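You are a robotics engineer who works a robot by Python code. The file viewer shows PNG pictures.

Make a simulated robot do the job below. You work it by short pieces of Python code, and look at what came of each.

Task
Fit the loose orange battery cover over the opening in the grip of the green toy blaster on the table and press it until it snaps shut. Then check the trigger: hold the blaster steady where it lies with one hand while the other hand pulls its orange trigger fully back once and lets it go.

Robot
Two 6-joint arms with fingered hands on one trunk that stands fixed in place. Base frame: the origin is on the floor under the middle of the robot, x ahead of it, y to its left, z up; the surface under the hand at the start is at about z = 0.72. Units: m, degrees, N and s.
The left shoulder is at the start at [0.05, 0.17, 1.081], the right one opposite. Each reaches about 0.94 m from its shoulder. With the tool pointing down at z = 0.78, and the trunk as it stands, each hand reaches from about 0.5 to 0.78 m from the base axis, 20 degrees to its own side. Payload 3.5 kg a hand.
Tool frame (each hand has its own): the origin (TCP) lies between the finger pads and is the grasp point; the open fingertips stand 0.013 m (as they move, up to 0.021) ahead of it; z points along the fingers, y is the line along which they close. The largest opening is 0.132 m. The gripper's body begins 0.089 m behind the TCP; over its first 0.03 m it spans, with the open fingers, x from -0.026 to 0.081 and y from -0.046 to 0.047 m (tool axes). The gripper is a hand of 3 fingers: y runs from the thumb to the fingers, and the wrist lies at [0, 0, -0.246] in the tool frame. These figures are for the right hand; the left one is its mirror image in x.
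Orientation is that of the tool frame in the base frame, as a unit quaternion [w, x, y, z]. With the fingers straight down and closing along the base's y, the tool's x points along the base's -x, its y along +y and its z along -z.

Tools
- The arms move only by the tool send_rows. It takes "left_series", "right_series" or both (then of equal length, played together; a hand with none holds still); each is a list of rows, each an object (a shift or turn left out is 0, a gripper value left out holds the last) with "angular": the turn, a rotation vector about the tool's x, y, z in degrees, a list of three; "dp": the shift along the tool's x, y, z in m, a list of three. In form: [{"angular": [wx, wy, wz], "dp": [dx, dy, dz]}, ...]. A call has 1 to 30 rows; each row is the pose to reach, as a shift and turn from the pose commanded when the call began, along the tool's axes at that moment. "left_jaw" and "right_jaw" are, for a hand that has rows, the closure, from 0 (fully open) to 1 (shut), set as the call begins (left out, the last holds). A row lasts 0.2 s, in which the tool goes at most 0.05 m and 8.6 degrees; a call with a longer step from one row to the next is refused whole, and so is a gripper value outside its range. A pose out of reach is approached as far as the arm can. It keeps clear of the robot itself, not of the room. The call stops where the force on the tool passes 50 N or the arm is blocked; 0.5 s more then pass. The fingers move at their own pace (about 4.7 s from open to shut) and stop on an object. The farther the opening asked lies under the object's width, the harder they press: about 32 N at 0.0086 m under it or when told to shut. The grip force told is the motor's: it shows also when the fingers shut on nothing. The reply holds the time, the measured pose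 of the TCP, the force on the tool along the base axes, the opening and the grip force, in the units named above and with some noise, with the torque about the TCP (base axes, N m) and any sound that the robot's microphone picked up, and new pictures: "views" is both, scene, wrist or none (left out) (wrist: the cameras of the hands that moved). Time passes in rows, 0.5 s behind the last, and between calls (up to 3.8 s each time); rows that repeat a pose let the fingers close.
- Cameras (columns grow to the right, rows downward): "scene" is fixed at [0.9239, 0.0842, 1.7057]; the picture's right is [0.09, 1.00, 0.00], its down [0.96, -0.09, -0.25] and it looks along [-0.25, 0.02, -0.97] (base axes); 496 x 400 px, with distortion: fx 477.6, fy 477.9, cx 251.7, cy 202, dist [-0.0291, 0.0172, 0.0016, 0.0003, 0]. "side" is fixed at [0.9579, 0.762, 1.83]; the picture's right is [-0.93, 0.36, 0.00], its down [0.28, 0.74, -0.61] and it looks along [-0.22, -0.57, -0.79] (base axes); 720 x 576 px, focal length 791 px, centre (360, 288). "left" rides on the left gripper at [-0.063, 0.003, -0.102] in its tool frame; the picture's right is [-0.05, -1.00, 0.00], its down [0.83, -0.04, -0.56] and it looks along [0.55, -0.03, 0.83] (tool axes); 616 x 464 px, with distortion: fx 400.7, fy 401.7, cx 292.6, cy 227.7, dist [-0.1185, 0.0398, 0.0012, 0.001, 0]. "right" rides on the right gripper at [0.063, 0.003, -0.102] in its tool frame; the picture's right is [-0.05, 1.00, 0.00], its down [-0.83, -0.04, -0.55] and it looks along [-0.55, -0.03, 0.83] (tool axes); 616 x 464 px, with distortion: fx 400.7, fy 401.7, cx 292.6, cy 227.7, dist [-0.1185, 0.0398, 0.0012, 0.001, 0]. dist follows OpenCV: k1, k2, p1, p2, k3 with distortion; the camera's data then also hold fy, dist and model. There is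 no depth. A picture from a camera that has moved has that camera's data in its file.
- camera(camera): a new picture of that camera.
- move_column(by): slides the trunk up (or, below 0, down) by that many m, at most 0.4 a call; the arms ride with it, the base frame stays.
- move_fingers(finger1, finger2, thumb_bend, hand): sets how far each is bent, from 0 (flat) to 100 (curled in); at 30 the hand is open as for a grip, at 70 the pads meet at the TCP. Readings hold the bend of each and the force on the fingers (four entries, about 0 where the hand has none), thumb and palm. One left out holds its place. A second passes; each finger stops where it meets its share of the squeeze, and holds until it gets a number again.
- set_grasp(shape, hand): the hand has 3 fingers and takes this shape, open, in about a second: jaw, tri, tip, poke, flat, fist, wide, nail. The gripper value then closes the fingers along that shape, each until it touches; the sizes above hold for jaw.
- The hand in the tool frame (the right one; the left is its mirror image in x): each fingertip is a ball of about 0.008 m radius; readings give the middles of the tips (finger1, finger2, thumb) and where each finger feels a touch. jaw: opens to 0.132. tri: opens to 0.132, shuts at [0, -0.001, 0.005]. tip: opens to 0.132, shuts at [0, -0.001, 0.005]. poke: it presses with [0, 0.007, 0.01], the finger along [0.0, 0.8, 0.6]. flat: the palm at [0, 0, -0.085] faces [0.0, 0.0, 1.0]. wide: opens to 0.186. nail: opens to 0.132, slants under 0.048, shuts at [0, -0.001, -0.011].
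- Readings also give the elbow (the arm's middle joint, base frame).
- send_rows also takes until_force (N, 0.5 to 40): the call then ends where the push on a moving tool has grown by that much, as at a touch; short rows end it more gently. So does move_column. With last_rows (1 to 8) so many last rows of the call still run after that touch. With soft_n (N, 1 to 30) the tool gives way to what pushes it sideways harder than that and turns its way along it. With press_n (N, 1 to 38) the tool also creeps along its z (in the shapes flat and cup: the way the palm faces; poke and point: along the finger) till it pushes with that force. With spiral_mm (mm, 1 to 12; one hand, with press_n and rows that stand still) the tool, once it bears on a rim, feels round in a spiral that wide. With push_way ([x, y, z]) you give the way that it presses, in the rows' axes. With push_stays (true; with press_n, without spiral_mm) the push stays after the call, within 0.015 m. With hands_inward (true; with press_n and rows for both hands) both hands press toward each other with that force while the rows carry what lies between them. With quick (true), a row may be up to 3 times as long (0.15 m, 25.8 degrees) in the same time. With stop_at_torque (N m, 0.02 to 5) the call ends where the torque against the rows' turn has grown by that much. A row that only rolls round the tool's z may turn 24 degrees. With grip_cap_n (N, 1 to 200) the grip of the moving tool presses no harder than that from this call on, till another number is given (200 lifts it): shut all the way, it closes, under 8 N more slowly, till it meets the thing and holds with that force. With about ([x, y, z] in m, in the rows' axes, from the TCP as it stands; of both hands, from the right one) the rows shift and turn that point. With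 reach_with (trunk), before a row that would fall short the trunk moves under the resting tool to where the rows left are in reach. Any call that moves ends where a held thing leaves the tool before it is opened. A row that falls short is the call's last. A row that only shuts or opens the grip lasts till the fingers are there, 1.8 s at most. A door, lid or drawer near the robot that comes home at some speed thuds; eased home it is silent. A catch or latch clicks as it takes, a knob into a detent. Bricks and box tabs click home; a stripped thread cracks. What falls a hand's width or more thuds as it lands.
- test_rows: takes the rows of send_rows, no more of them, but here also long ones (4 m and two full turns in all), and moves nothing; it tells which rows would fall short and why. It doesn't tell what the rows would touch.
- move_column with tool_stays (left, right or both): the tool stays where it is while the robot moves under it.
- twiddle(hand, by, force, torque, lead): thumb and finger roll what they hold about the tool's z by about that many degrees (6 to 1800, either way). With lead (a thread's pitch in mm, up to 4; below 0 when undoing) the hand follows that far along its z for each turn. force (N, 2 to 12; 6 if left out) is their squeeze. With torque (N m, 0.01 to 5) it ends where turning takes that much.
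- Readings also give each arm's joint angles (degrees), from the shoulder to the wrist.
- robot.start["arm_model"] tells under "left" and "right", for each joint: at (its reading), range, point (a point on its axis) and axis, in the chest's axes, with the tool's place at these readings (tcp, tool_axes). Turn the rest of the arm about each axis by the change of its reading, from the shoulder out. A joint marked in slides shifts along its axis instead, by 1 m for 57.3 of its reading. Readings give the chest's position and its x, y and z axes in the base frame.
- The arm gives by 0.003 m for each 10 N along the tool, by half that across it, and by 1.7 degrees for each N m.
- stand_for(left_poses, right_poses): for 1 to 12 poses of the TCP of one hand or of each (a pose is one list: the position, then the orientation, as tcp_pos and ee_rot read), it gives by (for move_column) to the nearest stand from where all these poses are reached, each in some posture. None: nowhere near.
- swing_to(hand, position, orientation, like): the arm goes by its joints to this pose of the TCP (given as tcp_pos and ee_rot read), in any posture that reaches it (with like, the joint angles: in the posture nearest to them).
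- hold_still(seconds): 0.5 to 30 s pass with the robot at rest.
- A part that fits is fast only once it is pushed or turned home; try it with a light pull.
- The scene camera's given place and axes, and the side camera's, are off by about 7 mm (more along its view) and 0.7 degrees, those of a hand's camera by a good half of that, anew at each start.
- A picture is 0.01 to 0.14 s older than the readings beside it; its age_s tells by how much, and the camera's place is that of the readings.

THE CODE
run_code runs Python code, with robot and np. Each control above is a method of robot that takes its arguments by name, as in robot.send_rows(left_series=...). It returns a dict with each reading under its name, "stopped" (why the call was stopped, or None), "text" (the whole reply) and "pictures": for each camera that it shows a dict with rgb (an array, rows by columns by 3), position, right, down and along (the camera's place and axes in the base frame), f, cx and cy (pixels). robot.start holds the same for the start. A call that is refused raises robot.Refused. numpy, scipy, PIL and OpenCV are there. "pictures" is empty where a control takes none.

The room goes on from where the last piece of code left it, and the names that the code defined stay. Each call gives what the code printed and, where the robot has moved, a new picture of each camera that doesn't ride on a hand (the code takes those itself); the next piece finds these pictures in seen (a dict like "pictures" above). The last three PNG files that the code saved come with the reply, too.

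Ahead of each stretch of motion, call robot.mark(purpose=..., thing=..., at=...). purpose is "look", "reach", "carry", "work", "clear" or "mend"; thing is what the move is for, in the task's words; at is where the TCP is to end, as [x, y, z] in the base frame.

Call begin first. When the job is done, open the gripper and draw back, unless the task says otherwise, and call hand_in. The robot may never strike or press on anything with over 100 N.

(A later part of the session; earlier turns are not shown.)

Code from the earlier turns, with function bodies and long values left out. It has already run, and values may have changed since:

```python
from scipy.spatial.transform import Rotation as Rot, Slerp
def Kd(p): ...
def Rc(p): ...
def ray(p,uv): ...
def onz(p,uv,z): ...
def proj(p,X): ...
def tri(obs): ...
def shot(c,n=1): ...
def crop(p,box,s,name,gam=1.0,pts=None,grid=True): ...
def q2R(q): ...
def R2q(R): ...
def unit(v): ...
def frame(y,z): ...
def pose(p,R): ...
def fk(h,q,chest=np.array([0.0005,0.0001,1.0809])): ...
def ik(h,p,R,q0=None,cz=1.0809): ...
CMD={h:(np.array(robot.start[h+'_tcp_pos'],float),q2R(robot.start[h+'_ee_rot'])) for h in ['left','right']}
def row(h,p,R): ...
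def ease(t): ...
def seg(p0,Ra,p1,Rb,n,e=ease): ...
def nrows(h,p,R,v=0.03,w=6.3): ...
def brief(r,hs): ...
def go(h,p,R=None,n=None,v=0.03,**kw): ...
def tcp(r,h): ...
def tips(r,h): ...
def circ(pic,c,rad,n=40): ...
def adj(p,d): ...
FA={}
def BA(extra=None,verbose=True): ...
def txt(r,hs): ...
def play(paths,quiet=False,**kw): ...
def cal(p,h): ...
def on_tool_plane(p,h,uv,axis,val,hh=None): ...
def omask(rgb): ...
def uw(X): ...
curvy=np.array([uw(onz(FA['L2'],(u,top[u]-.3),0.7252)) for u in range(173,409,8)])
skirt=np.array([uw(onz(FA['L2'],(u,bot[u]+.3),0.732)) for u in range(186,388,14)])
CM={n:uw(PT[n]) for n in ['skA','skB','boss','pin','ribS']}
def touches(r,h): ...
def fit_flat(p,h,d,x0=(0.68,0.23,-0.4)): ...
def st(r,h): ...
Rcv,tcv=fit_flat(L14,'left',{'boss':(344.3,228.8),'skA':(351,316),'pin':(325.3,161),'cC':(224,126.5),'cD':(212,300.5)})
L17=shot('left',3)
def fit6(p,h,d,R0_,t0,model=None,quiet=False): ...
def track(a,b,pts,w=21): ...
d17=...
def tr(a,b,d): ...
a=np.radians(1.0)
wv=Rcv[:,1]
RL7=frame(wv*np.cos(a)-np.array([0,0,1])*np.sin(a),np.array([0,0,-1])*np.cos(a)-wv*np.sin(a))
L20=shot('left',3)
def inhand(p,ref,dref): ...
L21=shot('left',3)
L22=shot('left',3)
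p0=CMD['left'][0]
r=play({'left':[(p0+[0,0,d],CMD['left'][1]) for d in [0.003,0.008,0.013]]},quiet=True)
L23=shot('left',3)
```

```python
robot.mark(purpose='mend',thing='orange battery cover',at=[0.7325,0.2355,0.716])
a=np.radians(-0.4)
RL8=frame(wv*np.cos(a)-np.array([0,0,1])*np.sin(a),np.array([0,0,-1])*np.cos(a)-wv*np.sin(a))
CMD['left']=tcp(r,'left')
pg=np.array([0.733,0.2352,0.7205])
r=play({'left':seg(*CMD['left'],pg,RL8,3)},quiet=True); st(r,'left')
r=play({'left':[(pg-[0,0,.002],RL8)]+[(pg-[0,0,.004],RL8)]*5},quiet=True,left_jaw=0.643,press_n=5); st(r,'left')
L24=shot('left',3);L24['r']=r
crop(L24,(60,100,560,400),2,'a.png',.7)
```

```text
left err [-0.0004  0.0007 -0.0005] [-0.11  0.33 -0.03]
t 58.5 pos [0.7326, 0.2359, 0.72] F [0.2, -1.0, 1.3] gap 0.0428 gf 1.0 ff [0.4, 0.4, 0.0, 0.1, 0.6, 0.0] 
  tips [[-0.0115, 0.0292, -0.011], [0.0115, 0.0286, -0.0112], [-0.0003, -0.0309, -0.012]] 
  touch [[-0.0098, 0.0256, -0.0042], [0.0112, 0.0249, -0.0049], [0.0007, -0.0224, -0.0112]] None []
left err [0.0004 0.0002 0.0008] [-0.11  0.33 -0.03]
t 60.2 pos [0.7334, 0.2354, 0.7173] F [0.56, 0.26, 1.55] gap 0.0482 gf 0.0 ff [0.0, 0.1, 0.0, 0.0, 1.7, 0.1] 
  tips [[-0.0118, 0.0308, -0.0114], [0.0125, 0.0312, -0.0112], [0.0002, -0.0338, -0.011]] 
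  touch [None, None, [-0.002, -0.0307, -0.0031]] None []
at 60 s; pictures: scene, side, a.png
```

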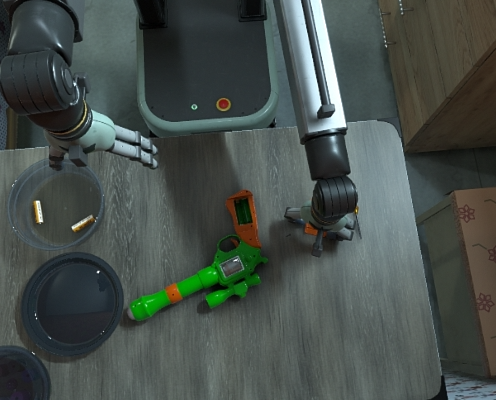

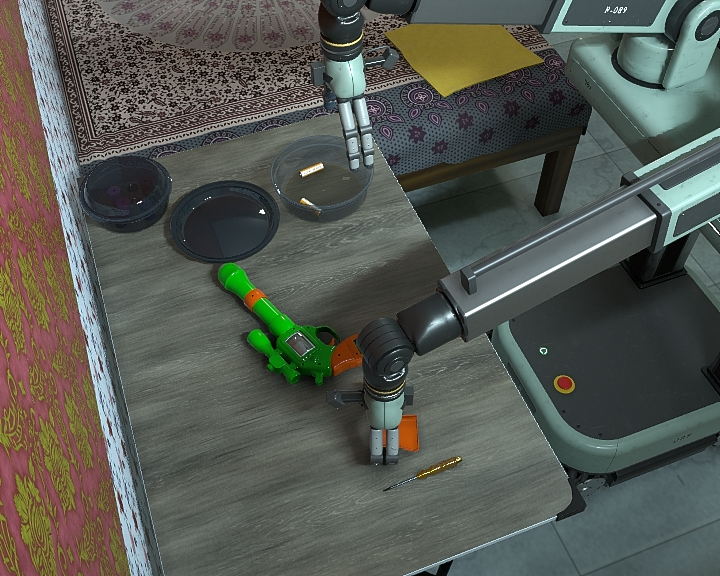

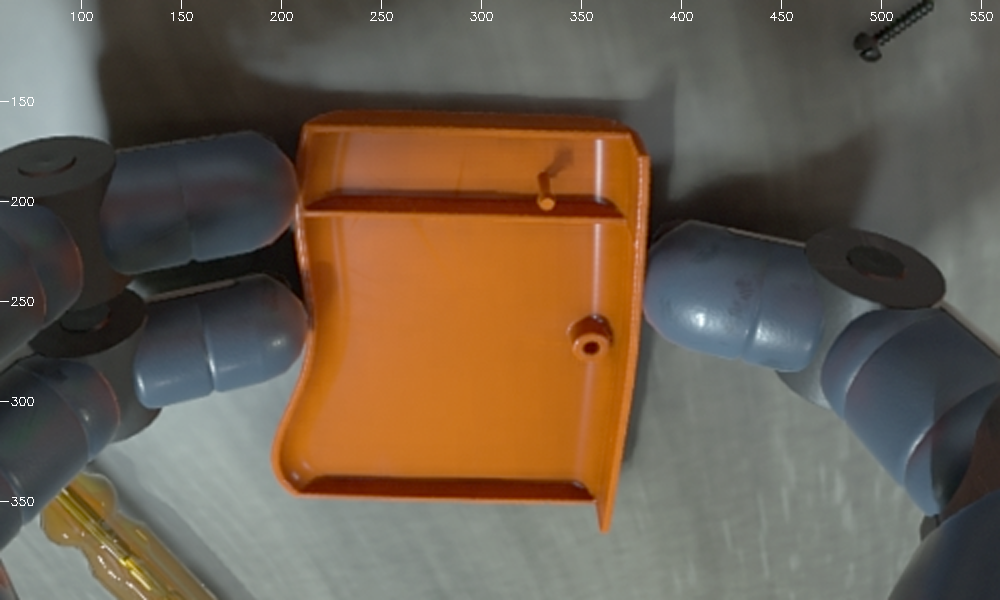

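```python
a=np.radians(0.6)
RL8=frame(wv*np.cos(a)-np.array([0,0,1])*np.sin(a),np.array([0,0,-1])*np.cos(a)-wv*np.sin(a))
r=play({'left':[(CMD['left'][0]-[0,0,.001],RL8)]*4},quiet=True,press_n=6); st(r,'left')
r=play({'left':[CMD['left']]*5},quiet=True,left_jaw=0.75,grip_cap_n=6,press_n=6); st(r,'left')
L25=shot('left',3);L25['r']=r
crop(L25,(60,100,560,400),2,'a.png',.7)
```

```text
left err [0.0001 0.0001 0.0009] [ 0.36 -0.06 -0.15]
t 61.3 pos [0.7335, 0.2355, 0.7172] F [-0.62, 0.02, 5.91] gap 0.048 gf 0.1 ff [2.5, 0.1, 0.1, 0.0, 3.7, 0.0] 
  tips [[-0.0118, 0.0308, -0.0114], [0.0125, 0.0312, -0.0112], [0.0002, -0.0338, -0.011]] 
  touch [[-0.0116, 0.0277, -0.0026], None, [-0.0013, -0.029, -0.0035]] None []
left err [-0.0004 -0.0004 -0.0001] [-0.13 -0.09  0.11]
t 62.9 pos [0.7331, 0.2351, 0.7171] F [0.23, -0.28, 5.53] gap 0.0432 gf 5.8 ff [3.8, 4.7, 0.0, 0.0, 6.6, 0.1] 
  tips [[-0.0121, 0.0285, -0.0113], [0.0117, 0.0302, -0.0116], [-0.0002, -0.0298, -0.0118]] 
  touch [[-0.011, 0.0235, -0.0066], [0.0122, 0.0246, -0.0075], [0.0008, -0.0238, -0.0125]] None []
at 63 s; pictures: scene, side, a.png
```

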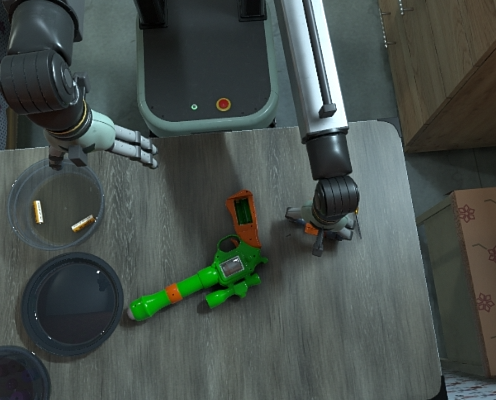

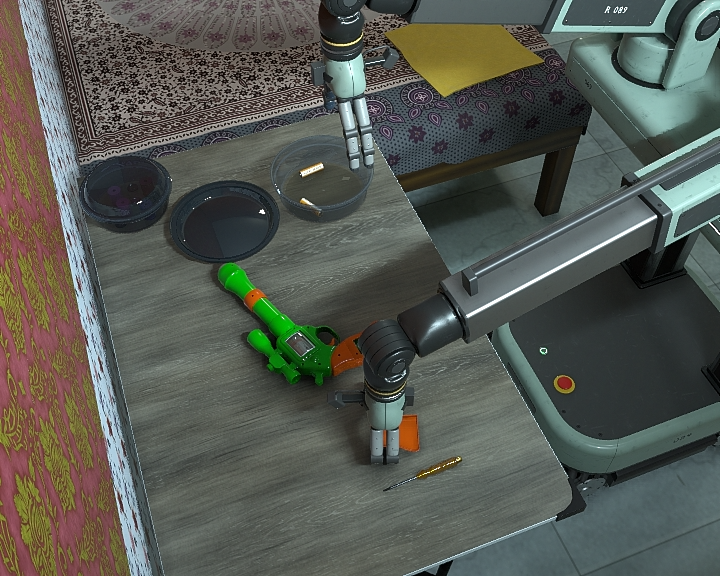

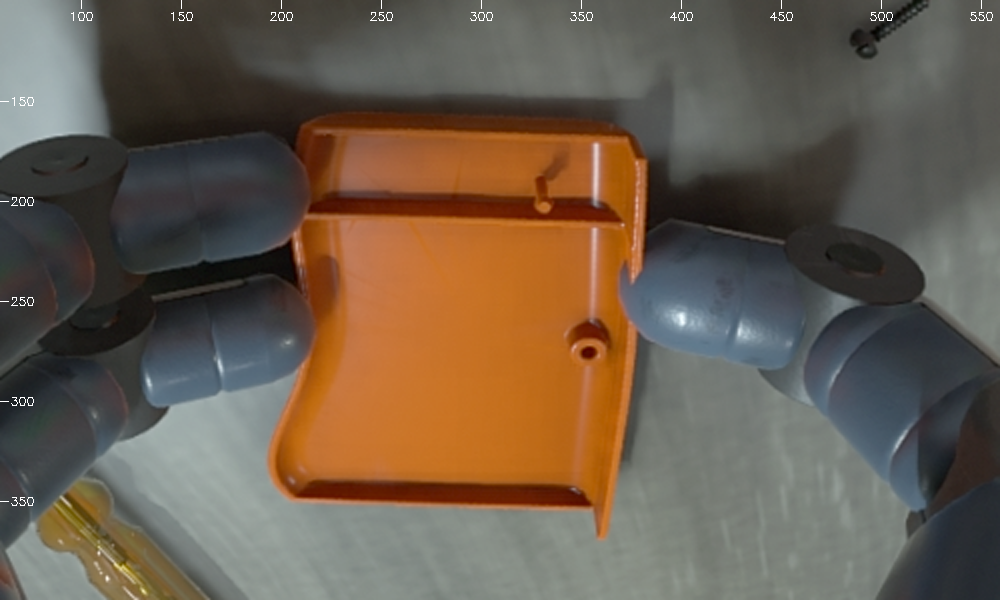

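```python
robot.mark(purpose='carry',thing='orange battery cover',at=[0.66,0.17,0.83])
p0=CMD['left'][0]
r=play({'left':[(p0+[0,0,d],CMD['left'][1]) for d in [0.002,0.005,0.010,0.015]]},quiet=True); st(r,'left')
L26=shot('left',3);L26['r']=r
crop(L26,(60,100,560,400),2,'a.png',.7)
```

```text
left err [-0.0003  0.0006 -0.0035] [-0.23  0.04  0.11]
t 64.4 pos [0.7328, 0.2357, 0.7286] F [0.1, -0.8, 0.1] gap 0.0415 gf 5.7 ff [3.2, 2.3, 0.0, 0.0, 4.1, 0.1] 
  tips [[-0.0121, 0.0285, -0.0113], [0.0118, 0.0295, -0.0114], [-0.0004, -0.0286, -0.0123]] 
  touch [[-0.0078, 0.0247, -0.0023], [0.0083, 0.0248, -0.0015], [0.0017, -0.0223, -0.0104]] None []
at 64 s; pictures: scene, side, a.png
```

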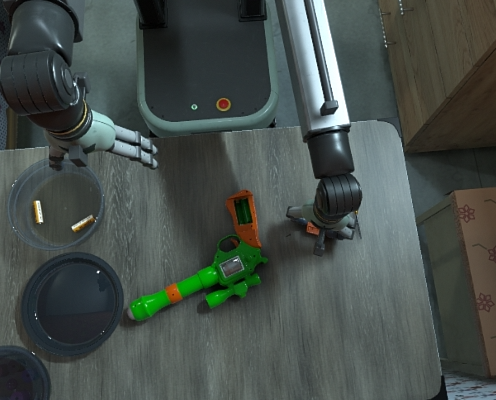

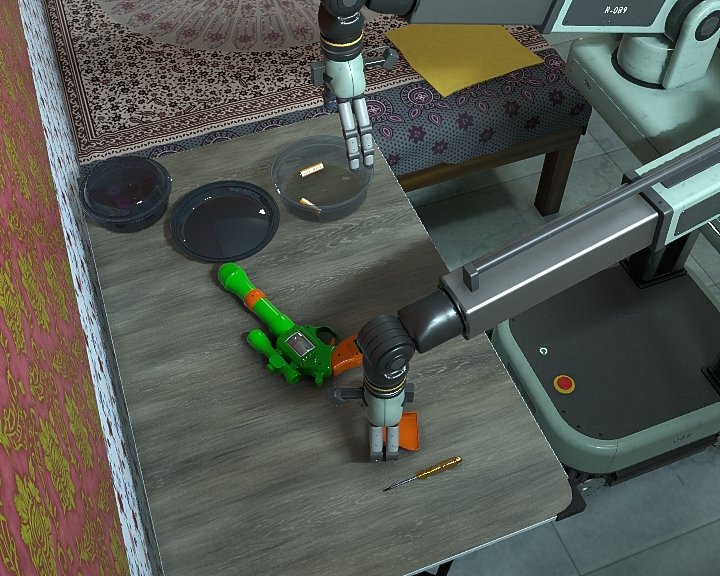

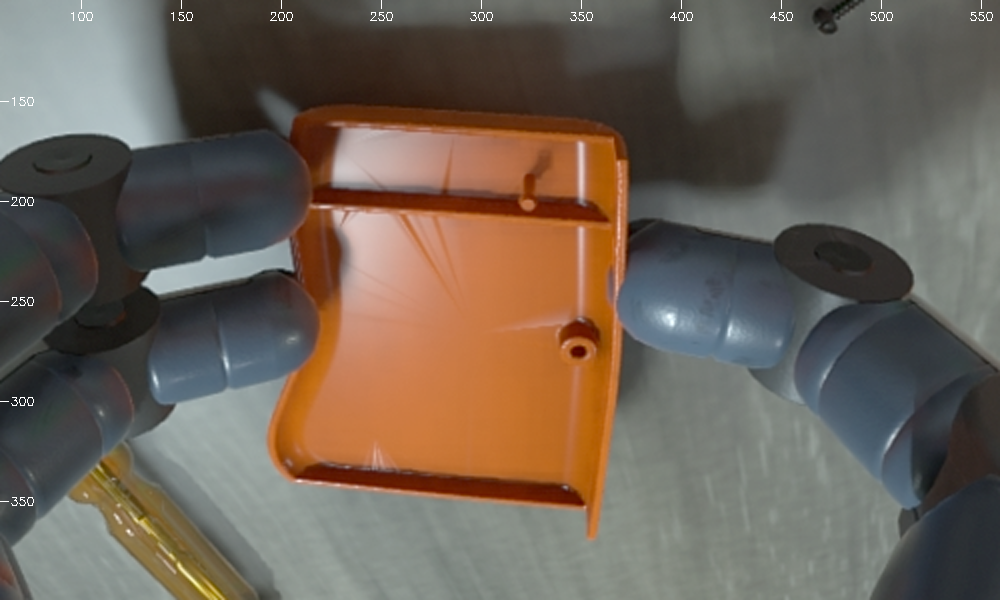

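```python
r=robot.hold_still(seconds=1.0); st(r,'left')
L27=shot('left',3);L27['r']=r
print(track(L26,L27,[(348,275),(324,202),(203,338),(355,366),(370,172),(210,160)]))
crop(L27,(170,135,420,385),4,'a.png',.7)
```

```text
t 65.4 pos [0.7328, 0.2355, 0.7285] F [-0.12, -0.08, 0.04] gap 0.0415 gf 6.1 ff [3.8, 3.4, 0.0, 0.1, 5.4, 0.0] 
  tips [[-0.0121, 0.0285, -0.0113], [0.0118, 0.0295, -0.0114], [-0.0004, -0.0286, -0.0123]] 
  touch [[-0.0079, 0.0253, -0.0036], [0.0087, 0.0252, -0.0034], [0.0012, -0.0212, -0.0108]] None []
[[1.3368 0.0333]
 [1.7803 0.2853]
 [0.5187 1.2548]
 [1.1863 0.8928]
 [1.8057 0.2823]
 [1.6433 0.0655]]
at 65 s; pictures: scene, side, a.png
```

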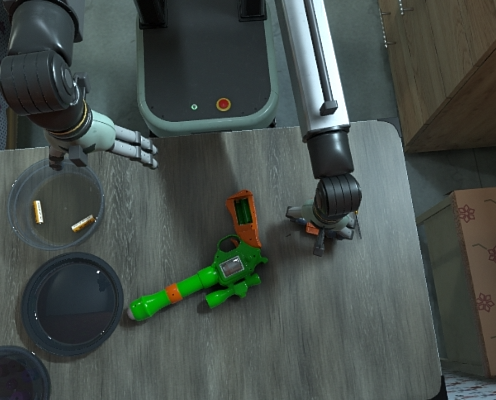

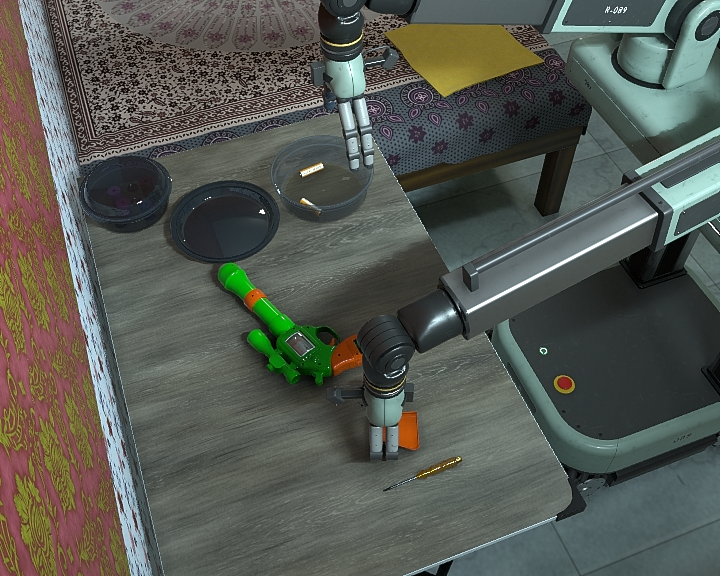

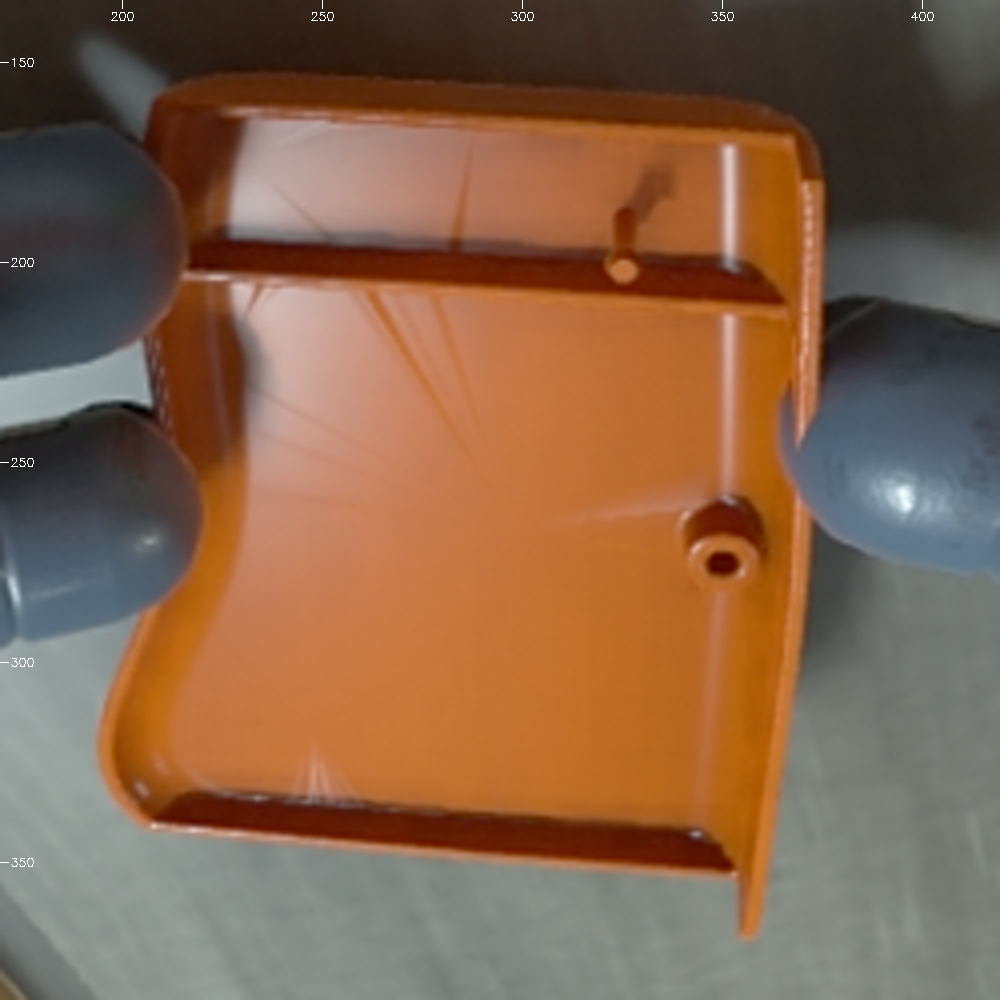

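```python
d27={'boss':(349.6,275.3),'pin':(325.3,201.6),'skA':(358.3,369.3),'skB':(375,179.8),'cD':(206.5,341),'cC':(208,159.8),'ribS':(365.8,212.5)}
R_,t_=fit6(L27,'left',d27,Rcv,tcv)
pL,RL_=tcp(L27['r'],'left')
CL_R=RL_.T@R_; CL_t=RL_.T@(t_-pL)     # cover in left tool frame
print(CL_R,CL_t,np.degrees(Rot.from_matrix(Rcv.T@R_).as_rotvec()))
print(((tips(L27['r'],'left')-t_)@R_*1000).round(1).tolist(),[((t-t_)@R_*1000).round(1).tolist() for t in touches(L27['r'],'left')])
yaw=np.radians(8)
uH=np.array([np.cos(yaw),np.sin(yaw),0]);hH=np.array([-np.sin(yaw),np.cos(yaw),0]);RH=np.column_stack([uH,np.cross(hH,uH),hH])
tH=np.array([0.635,0.165,0.845])-RH@[0.037,0.027,0.003]
RLh=RH@CL_R.T; pLh=tH-RLh@CL_t
# right tool in cover frame
a=np.radians(1.4)
G_R=frame([0,-np.cos(a),np.sin(a)],[0,np.sin(a),np.cos(a)]); G_t=np.array([0.016,0.0295,0.0056-0.0045])
RRh=RH@G_R; pRh=tH+RH@G_t; pRpre=pRh-0.045*RRh[:,2]
print(pLh,ik('left',pLh,RLh,L27['r']['left_joint angles']),pRh,ik('right',pRh,RRh,[-4,80,0,12,90,-90,-100]),ik('right',pRpre,RRh,[-4,80,0,12,90,-90,-100]))
CMD['left']=(pL,RL_); CMD['right']=tcp(L27['r'],'right')
def bez(p0,Ra,c,p1,Rb,n,rs=0.0,re=1.0):
    rv=Rot.from_matrix(Ra.T@Rb).as_rotvec(); out=[]
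    for i in range(1,n+1):
        t=i/n; s=3*t*t-2*t**3; q=np.clip((t-rs)/(re-rs),0,1); q=3*q*q-2*q**3
        out.append(((1-s)**2*p0+2*s*(1-s)*np.array(c)+s*s*np.array(p1),Ra@Rot.from_rotvec(rv*q).as_matrix()))
    return out
PL=bez(pL,RL_,[pL[0]-0.01,pL[1],0.85],pLh,RLh,28,0.18)
PR=bez(*CMD['right'],[0.63,0.0,0.87],pRpre,RRh,28)
print(robot.test_rows(left_series=[row('left',*x) for x in PL],right_series=[row('right',*x) for x in PR])['text'])
```

```text
res [-0.1  0.5  0.9 -0.4 -0.5 -0.7 -2.   1.1  0.1  0.8 -0.2 -0.6  1.9 -0.7]
[[-0.9995  0.0297  0.0077]
 [ 0.0302  0.9964  0.0786]
 [-0.0053  0.0788 -0.9969]] [ 0.0527 -0.0277 -0.0025] [-5.1014 -0.3554  1.6891]
[[66.5, 53.4, 12.7], [42.6, 55.1, 13.0], [53.1, -3.2, 9.3]] [[62.2, 50.9, 4.7], [45.6, 51.4, 4.6], [51.7, 4.4, 8.3]]
[0.6518 0.1636 0.8458] [  22.6   70.6    0.    13.4   80.6 -102.5   67.3] [0.6145 0.1602 0.8425] [  -8.2   68.9    0.    13.1   88.8  -89.3 -111.1] [  -4.    69.     0.    13.1   87.2  -93.3 -111.1]
every row is in reach
left fingertips at the last pose, as now bent (base frame): [[0.662, 0.179, 0.818], [0.639, 0.175, 0.817], [0.649, 0.173, 0.875]]
right fingertips at the last pose, as now bent (base frame): [[0.607, 0.121, 0.918], [0.631, 0.124, 0.918], [0.62, 0.118, 0.769]]
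at 65 s; pictures: scene, side
```

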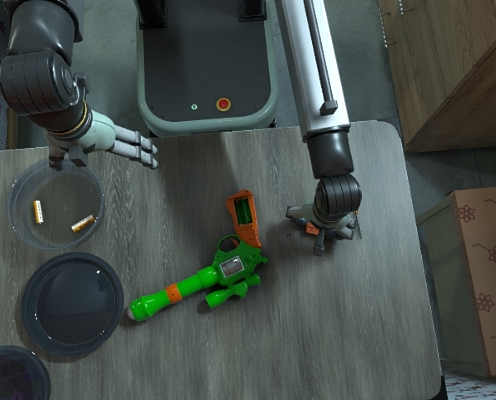

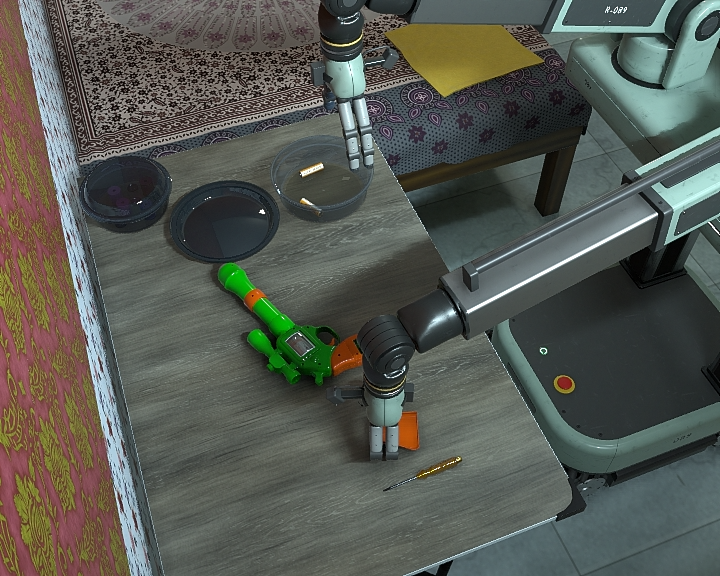

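```python
robot.mark(purpose='carry',thing='orange battery cover',at=[float(x) for x in pLh])
r=play({'left':PL,'right':PR},quiet=True,right_jaw=0.42); st(r,'left'); st(r,'right')
L28=shot('left',3);L28['r']=r
R1=shot('right',3);R1['r']=r
crop(L28,(0,0,616,464),2,'a.png',.7)
crop(R1,(0,0,616,464),2,'b.png',.7)
```

```text
left err [-0.0006 -0.0006  0.0004] [ 0.26 -0.37  0.15]
right err [-0.0003  0.0003  0.0016] [-0.06 -0.07 -0.05]
t 72.0 pos [0.6512, 0.163, 0.8462] F [0.7, 0.2, -0.2] gap 0.0415 gf 6.0 ff [4.4, 3.9, 0.0, 0.1, 5.4, 0.0] 
  tips [[-0.0121, 0.0285, -0.0113], [0.0118, 0.0295, -0.0114], [-0.0004, -0.0286, -0.0123]] 
  touch [[-0.0084, 0.0251, -0.0042], [0.009, 0.0249, -0.0038], [0.0005, -0.0218, -0.0115]] None []
t 72.0 pos [0.6204, 0.1159, 0.8452] F [-0.2, 0.0, -0.4] gap 0.0761 gf 0.0 ff [0.0, 0.0, 0.0, 0.0, 0.1, 0.0] 
  tips [[0.012, 0.0455, 0.0058], [-0.0115, 0.0461, 0.005], [-0.0006, -0.047, 0.0035]] 
  touch [] None []
at 72 s; pictures: scene, side, a.png, b.png
```

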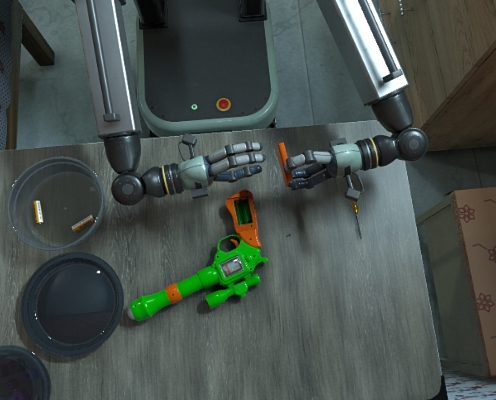

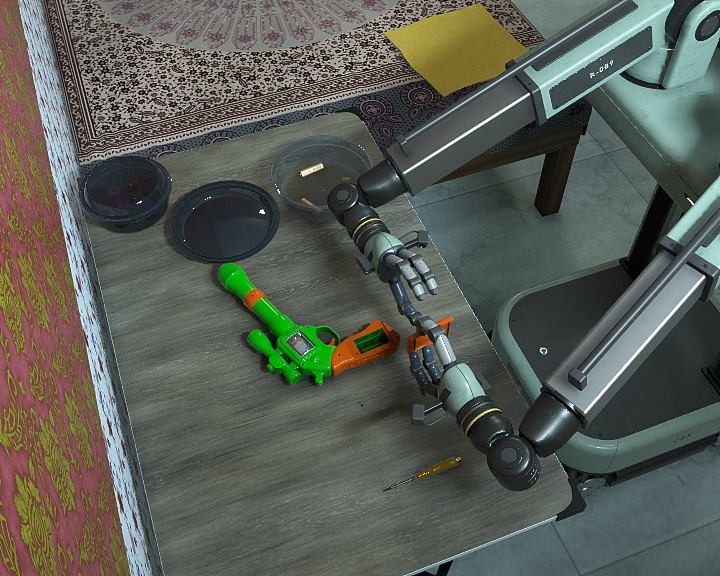

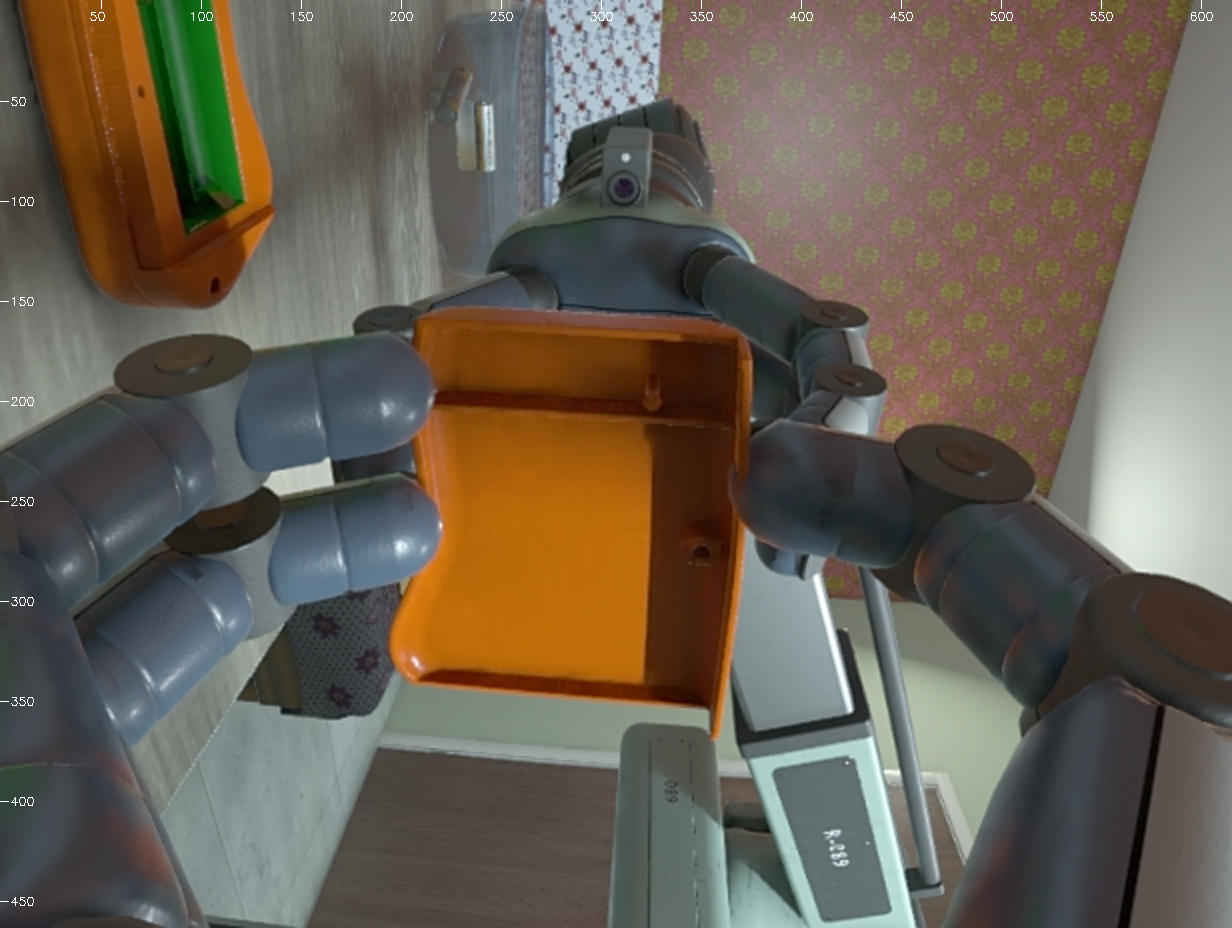

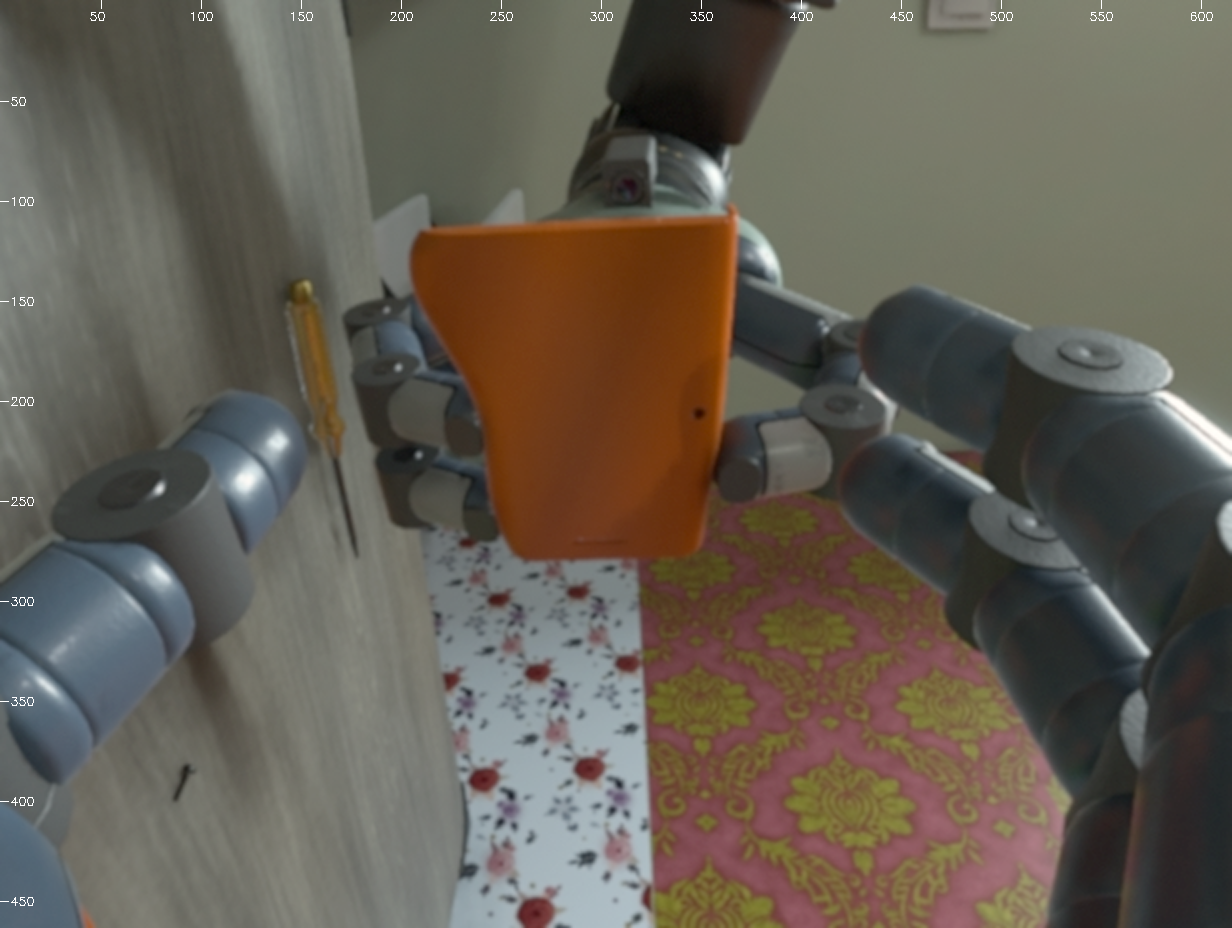

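```python
S2=shot('scene',6)
d28=tr(L27,L28,d27); print(d28)
CM['bossOut']=np.array([0.037,0.0067,0.0002])
def coverL(r):
    p,R=tcp(r,'left'); return R@CL_R,p+R@CL_t
RC,tC=coverL(r)
names=['skA','skB','cD','cC','bossOut']
edge=np.vstack([curvy[::2],skirt,[CM[k] for k in names]])
crop(R1,(185,90,385,295),5,'a.png',.6,proj(cal(R1,'right'),edge@RC.T+tC))
crop(S2,(225,130,325,200),12,'b.png',.7,proj(FA['S0'],np.vstack([np.array([CM[k] for k in names])@RC.T+tC,tips(r,'right'),tips(r,'left')])))
T=tips(r,'right')
crop(R1,(50,120,520,300),3,'c.png',.6,np.vstack([circ(cal(R1,'right'),T[i],[.008,.008,.009][i]) for i in range(3)]))
```

```text
{'boss': array([327.5471, 277.4838]), 'pin': array([317.0314, 275.2674]), 'skA': array([403.1637, 377.3876]), 'skB': array([325.0588, 229.8133]), 'cD': array([-19.6262, 324.2817]), 'cC': array([283.5215, 131.9629]), 'ribS': array([307.2837, 212.2633])}
at 72 s; pictures: a.png, b.png, c.png
```

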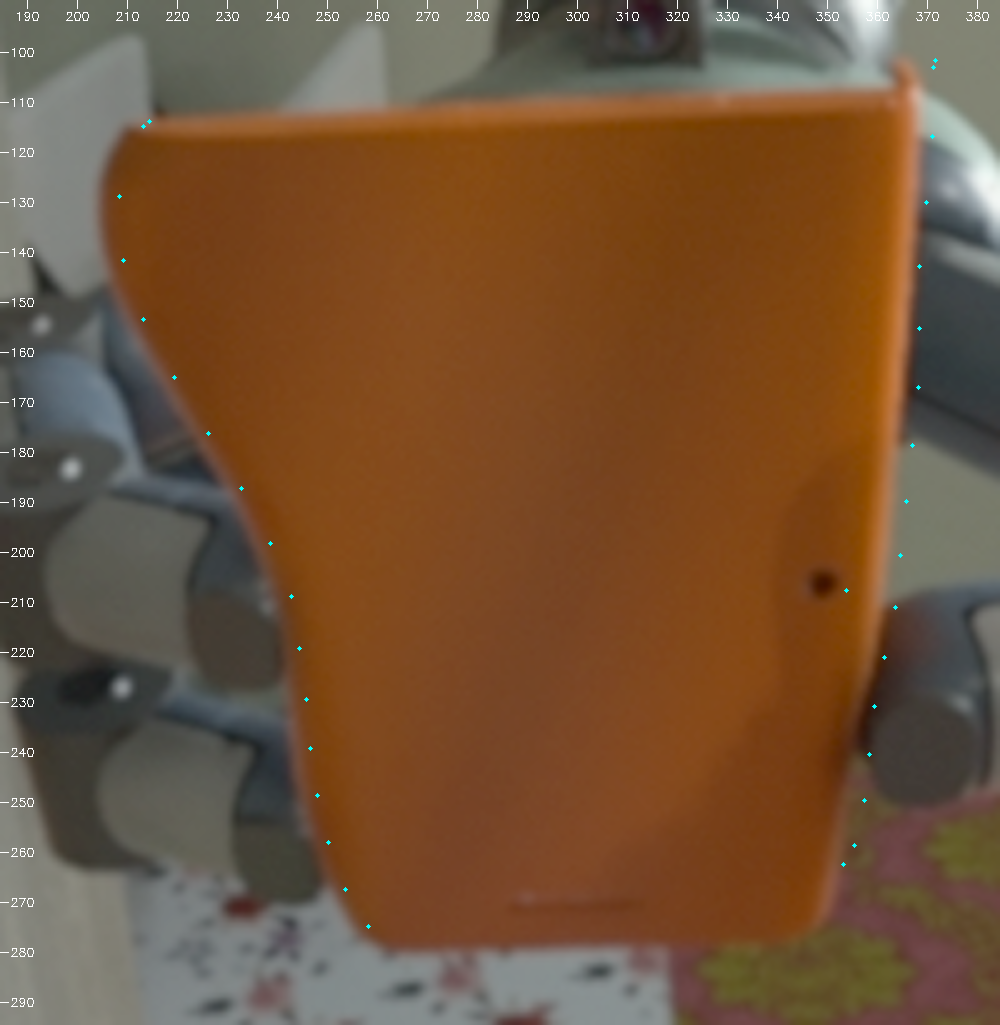

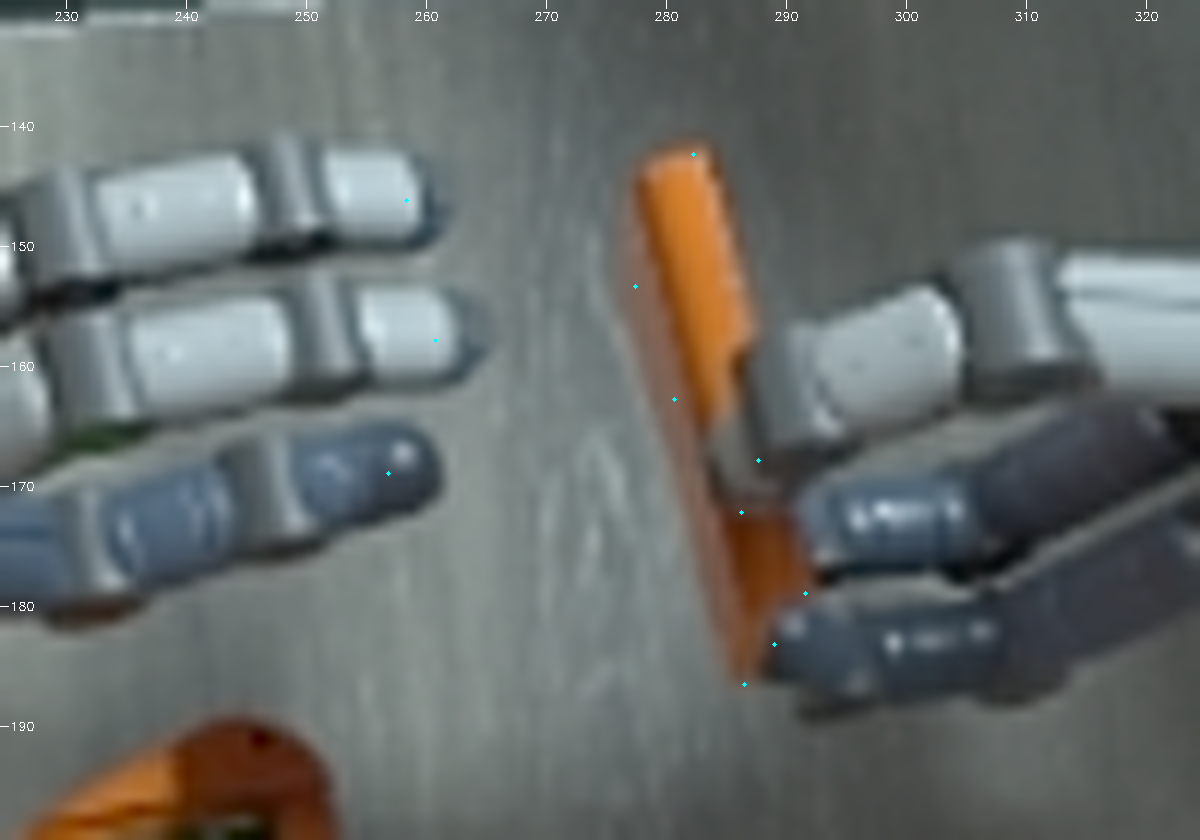

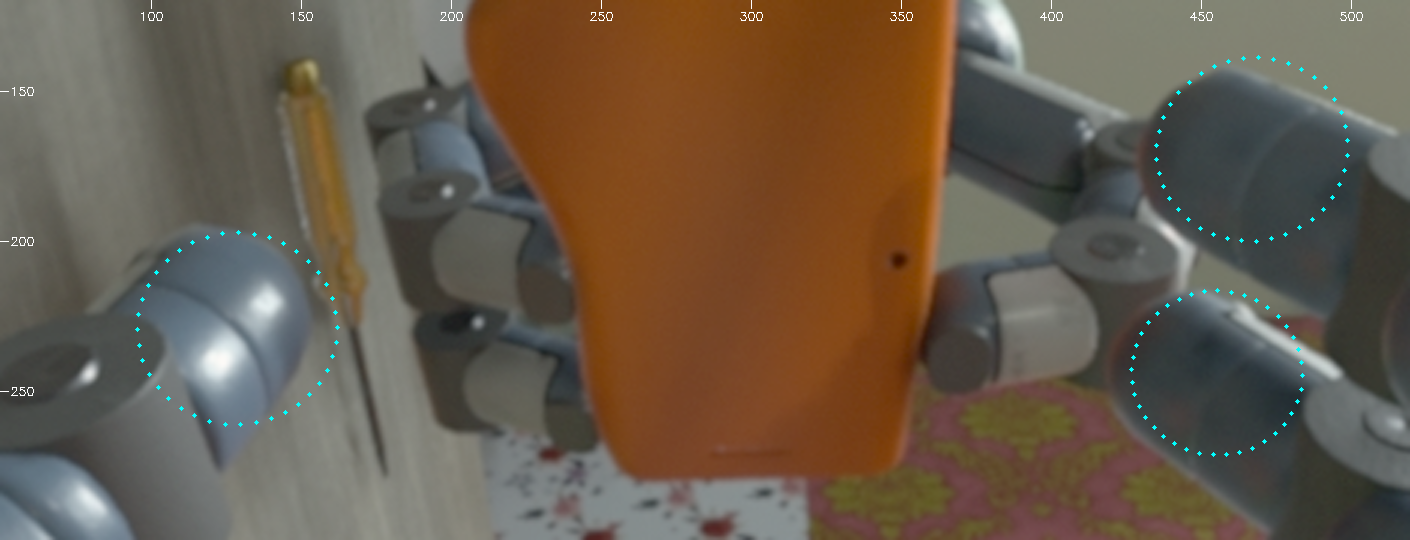

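```python
robot.mark(purpose='reach',thing='orange battery cover',at=[float(x) for x in pRh])
RRh=RC@G_R; pRh=tC+RC@G_t
CMD['right']=(0.5*CMD['right'][0]+0.5*tcp(r,'right')[0],CMD['right'][1])
r=go('right',pRh,RRh,n=7,quiet=True,right_jaw=0.47); st(r,'right'); st(r,'left')
RC,tC=coverL(r)
print(((tips(r,'right')-tC)@RC*1000).round(1))
L29=shot('left',3);L29['r']=r
R2=shot('right',3);R2['r']=r
S3=shot('scene',6)
T=tips(r,'right')
crop(L29,(100,120,500,420),3,'a.png',.6,np.vstack([circ(cal(L29,'left'),T[i],[.008,.008,.009][i]) for i in range(3)]+[proj(cal(L29,'left'),edge@RC.T+tC)]))
crop(R2,(50,100,520,400),3,'b.png',.6,np.vstack([circ(cal(R2,'right'),T[i],[.008,.008,.009][i]) for i in range(3)]+[proj(cal(R2,'right'),edge@RC.T+tC)]))
crop(S3,(245,130,325,200),14,'c.png',.7,proj(FA['S0'],np.vstack([np.array([CM[k] for k in names])@RC.T+tC,tips(r,'right'),tips(r,'left')])))
```

```text
right err [ 0.0011 -0.0008 -0.0015] [-0.32  0.3  -0.2 ]
t 73.7 pos [0.615, 0.1587, 0.8412] F [-0.1, 0.0, 0.3] gap 0.0695 gf 0.1 ff [0.0, 0.0, 0.1, 0.0, 0.1, 0.1] 
  tips [[0.0116, 0.0428, 0.005], [-0.0117, 0.043, 0.0047], [0.0002, -0.0443, 0.0041]] 
  touch [] None []
t 73.7 pos [0.6512, 0.1631, 0.8462] F [0.9, 0.5, -0.4] gap 0.0415 gf 6.0 ff [4.3, 4.0, 0.0, 0.1, 5.3, 0.0] 
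  tips [[-0.0121, 0.0285, -0.0113], [0.0118, 0.0295, -0.0114], [-0.0004, -0.0286, -0.0123]] 
  touch [[-0.0082, 0.0249, -0.0039], [0.0101, 0.0247, -0.004], [0.0011, -0.0215, -0.011]] None []
[[  5.7 -11.7   6.3]
 [ 29.  -11.8   5.9]
 [ 16.5  75.4   2.8]]
at 74 s; pictures: scene, side, a.png, b.png, c.png
```

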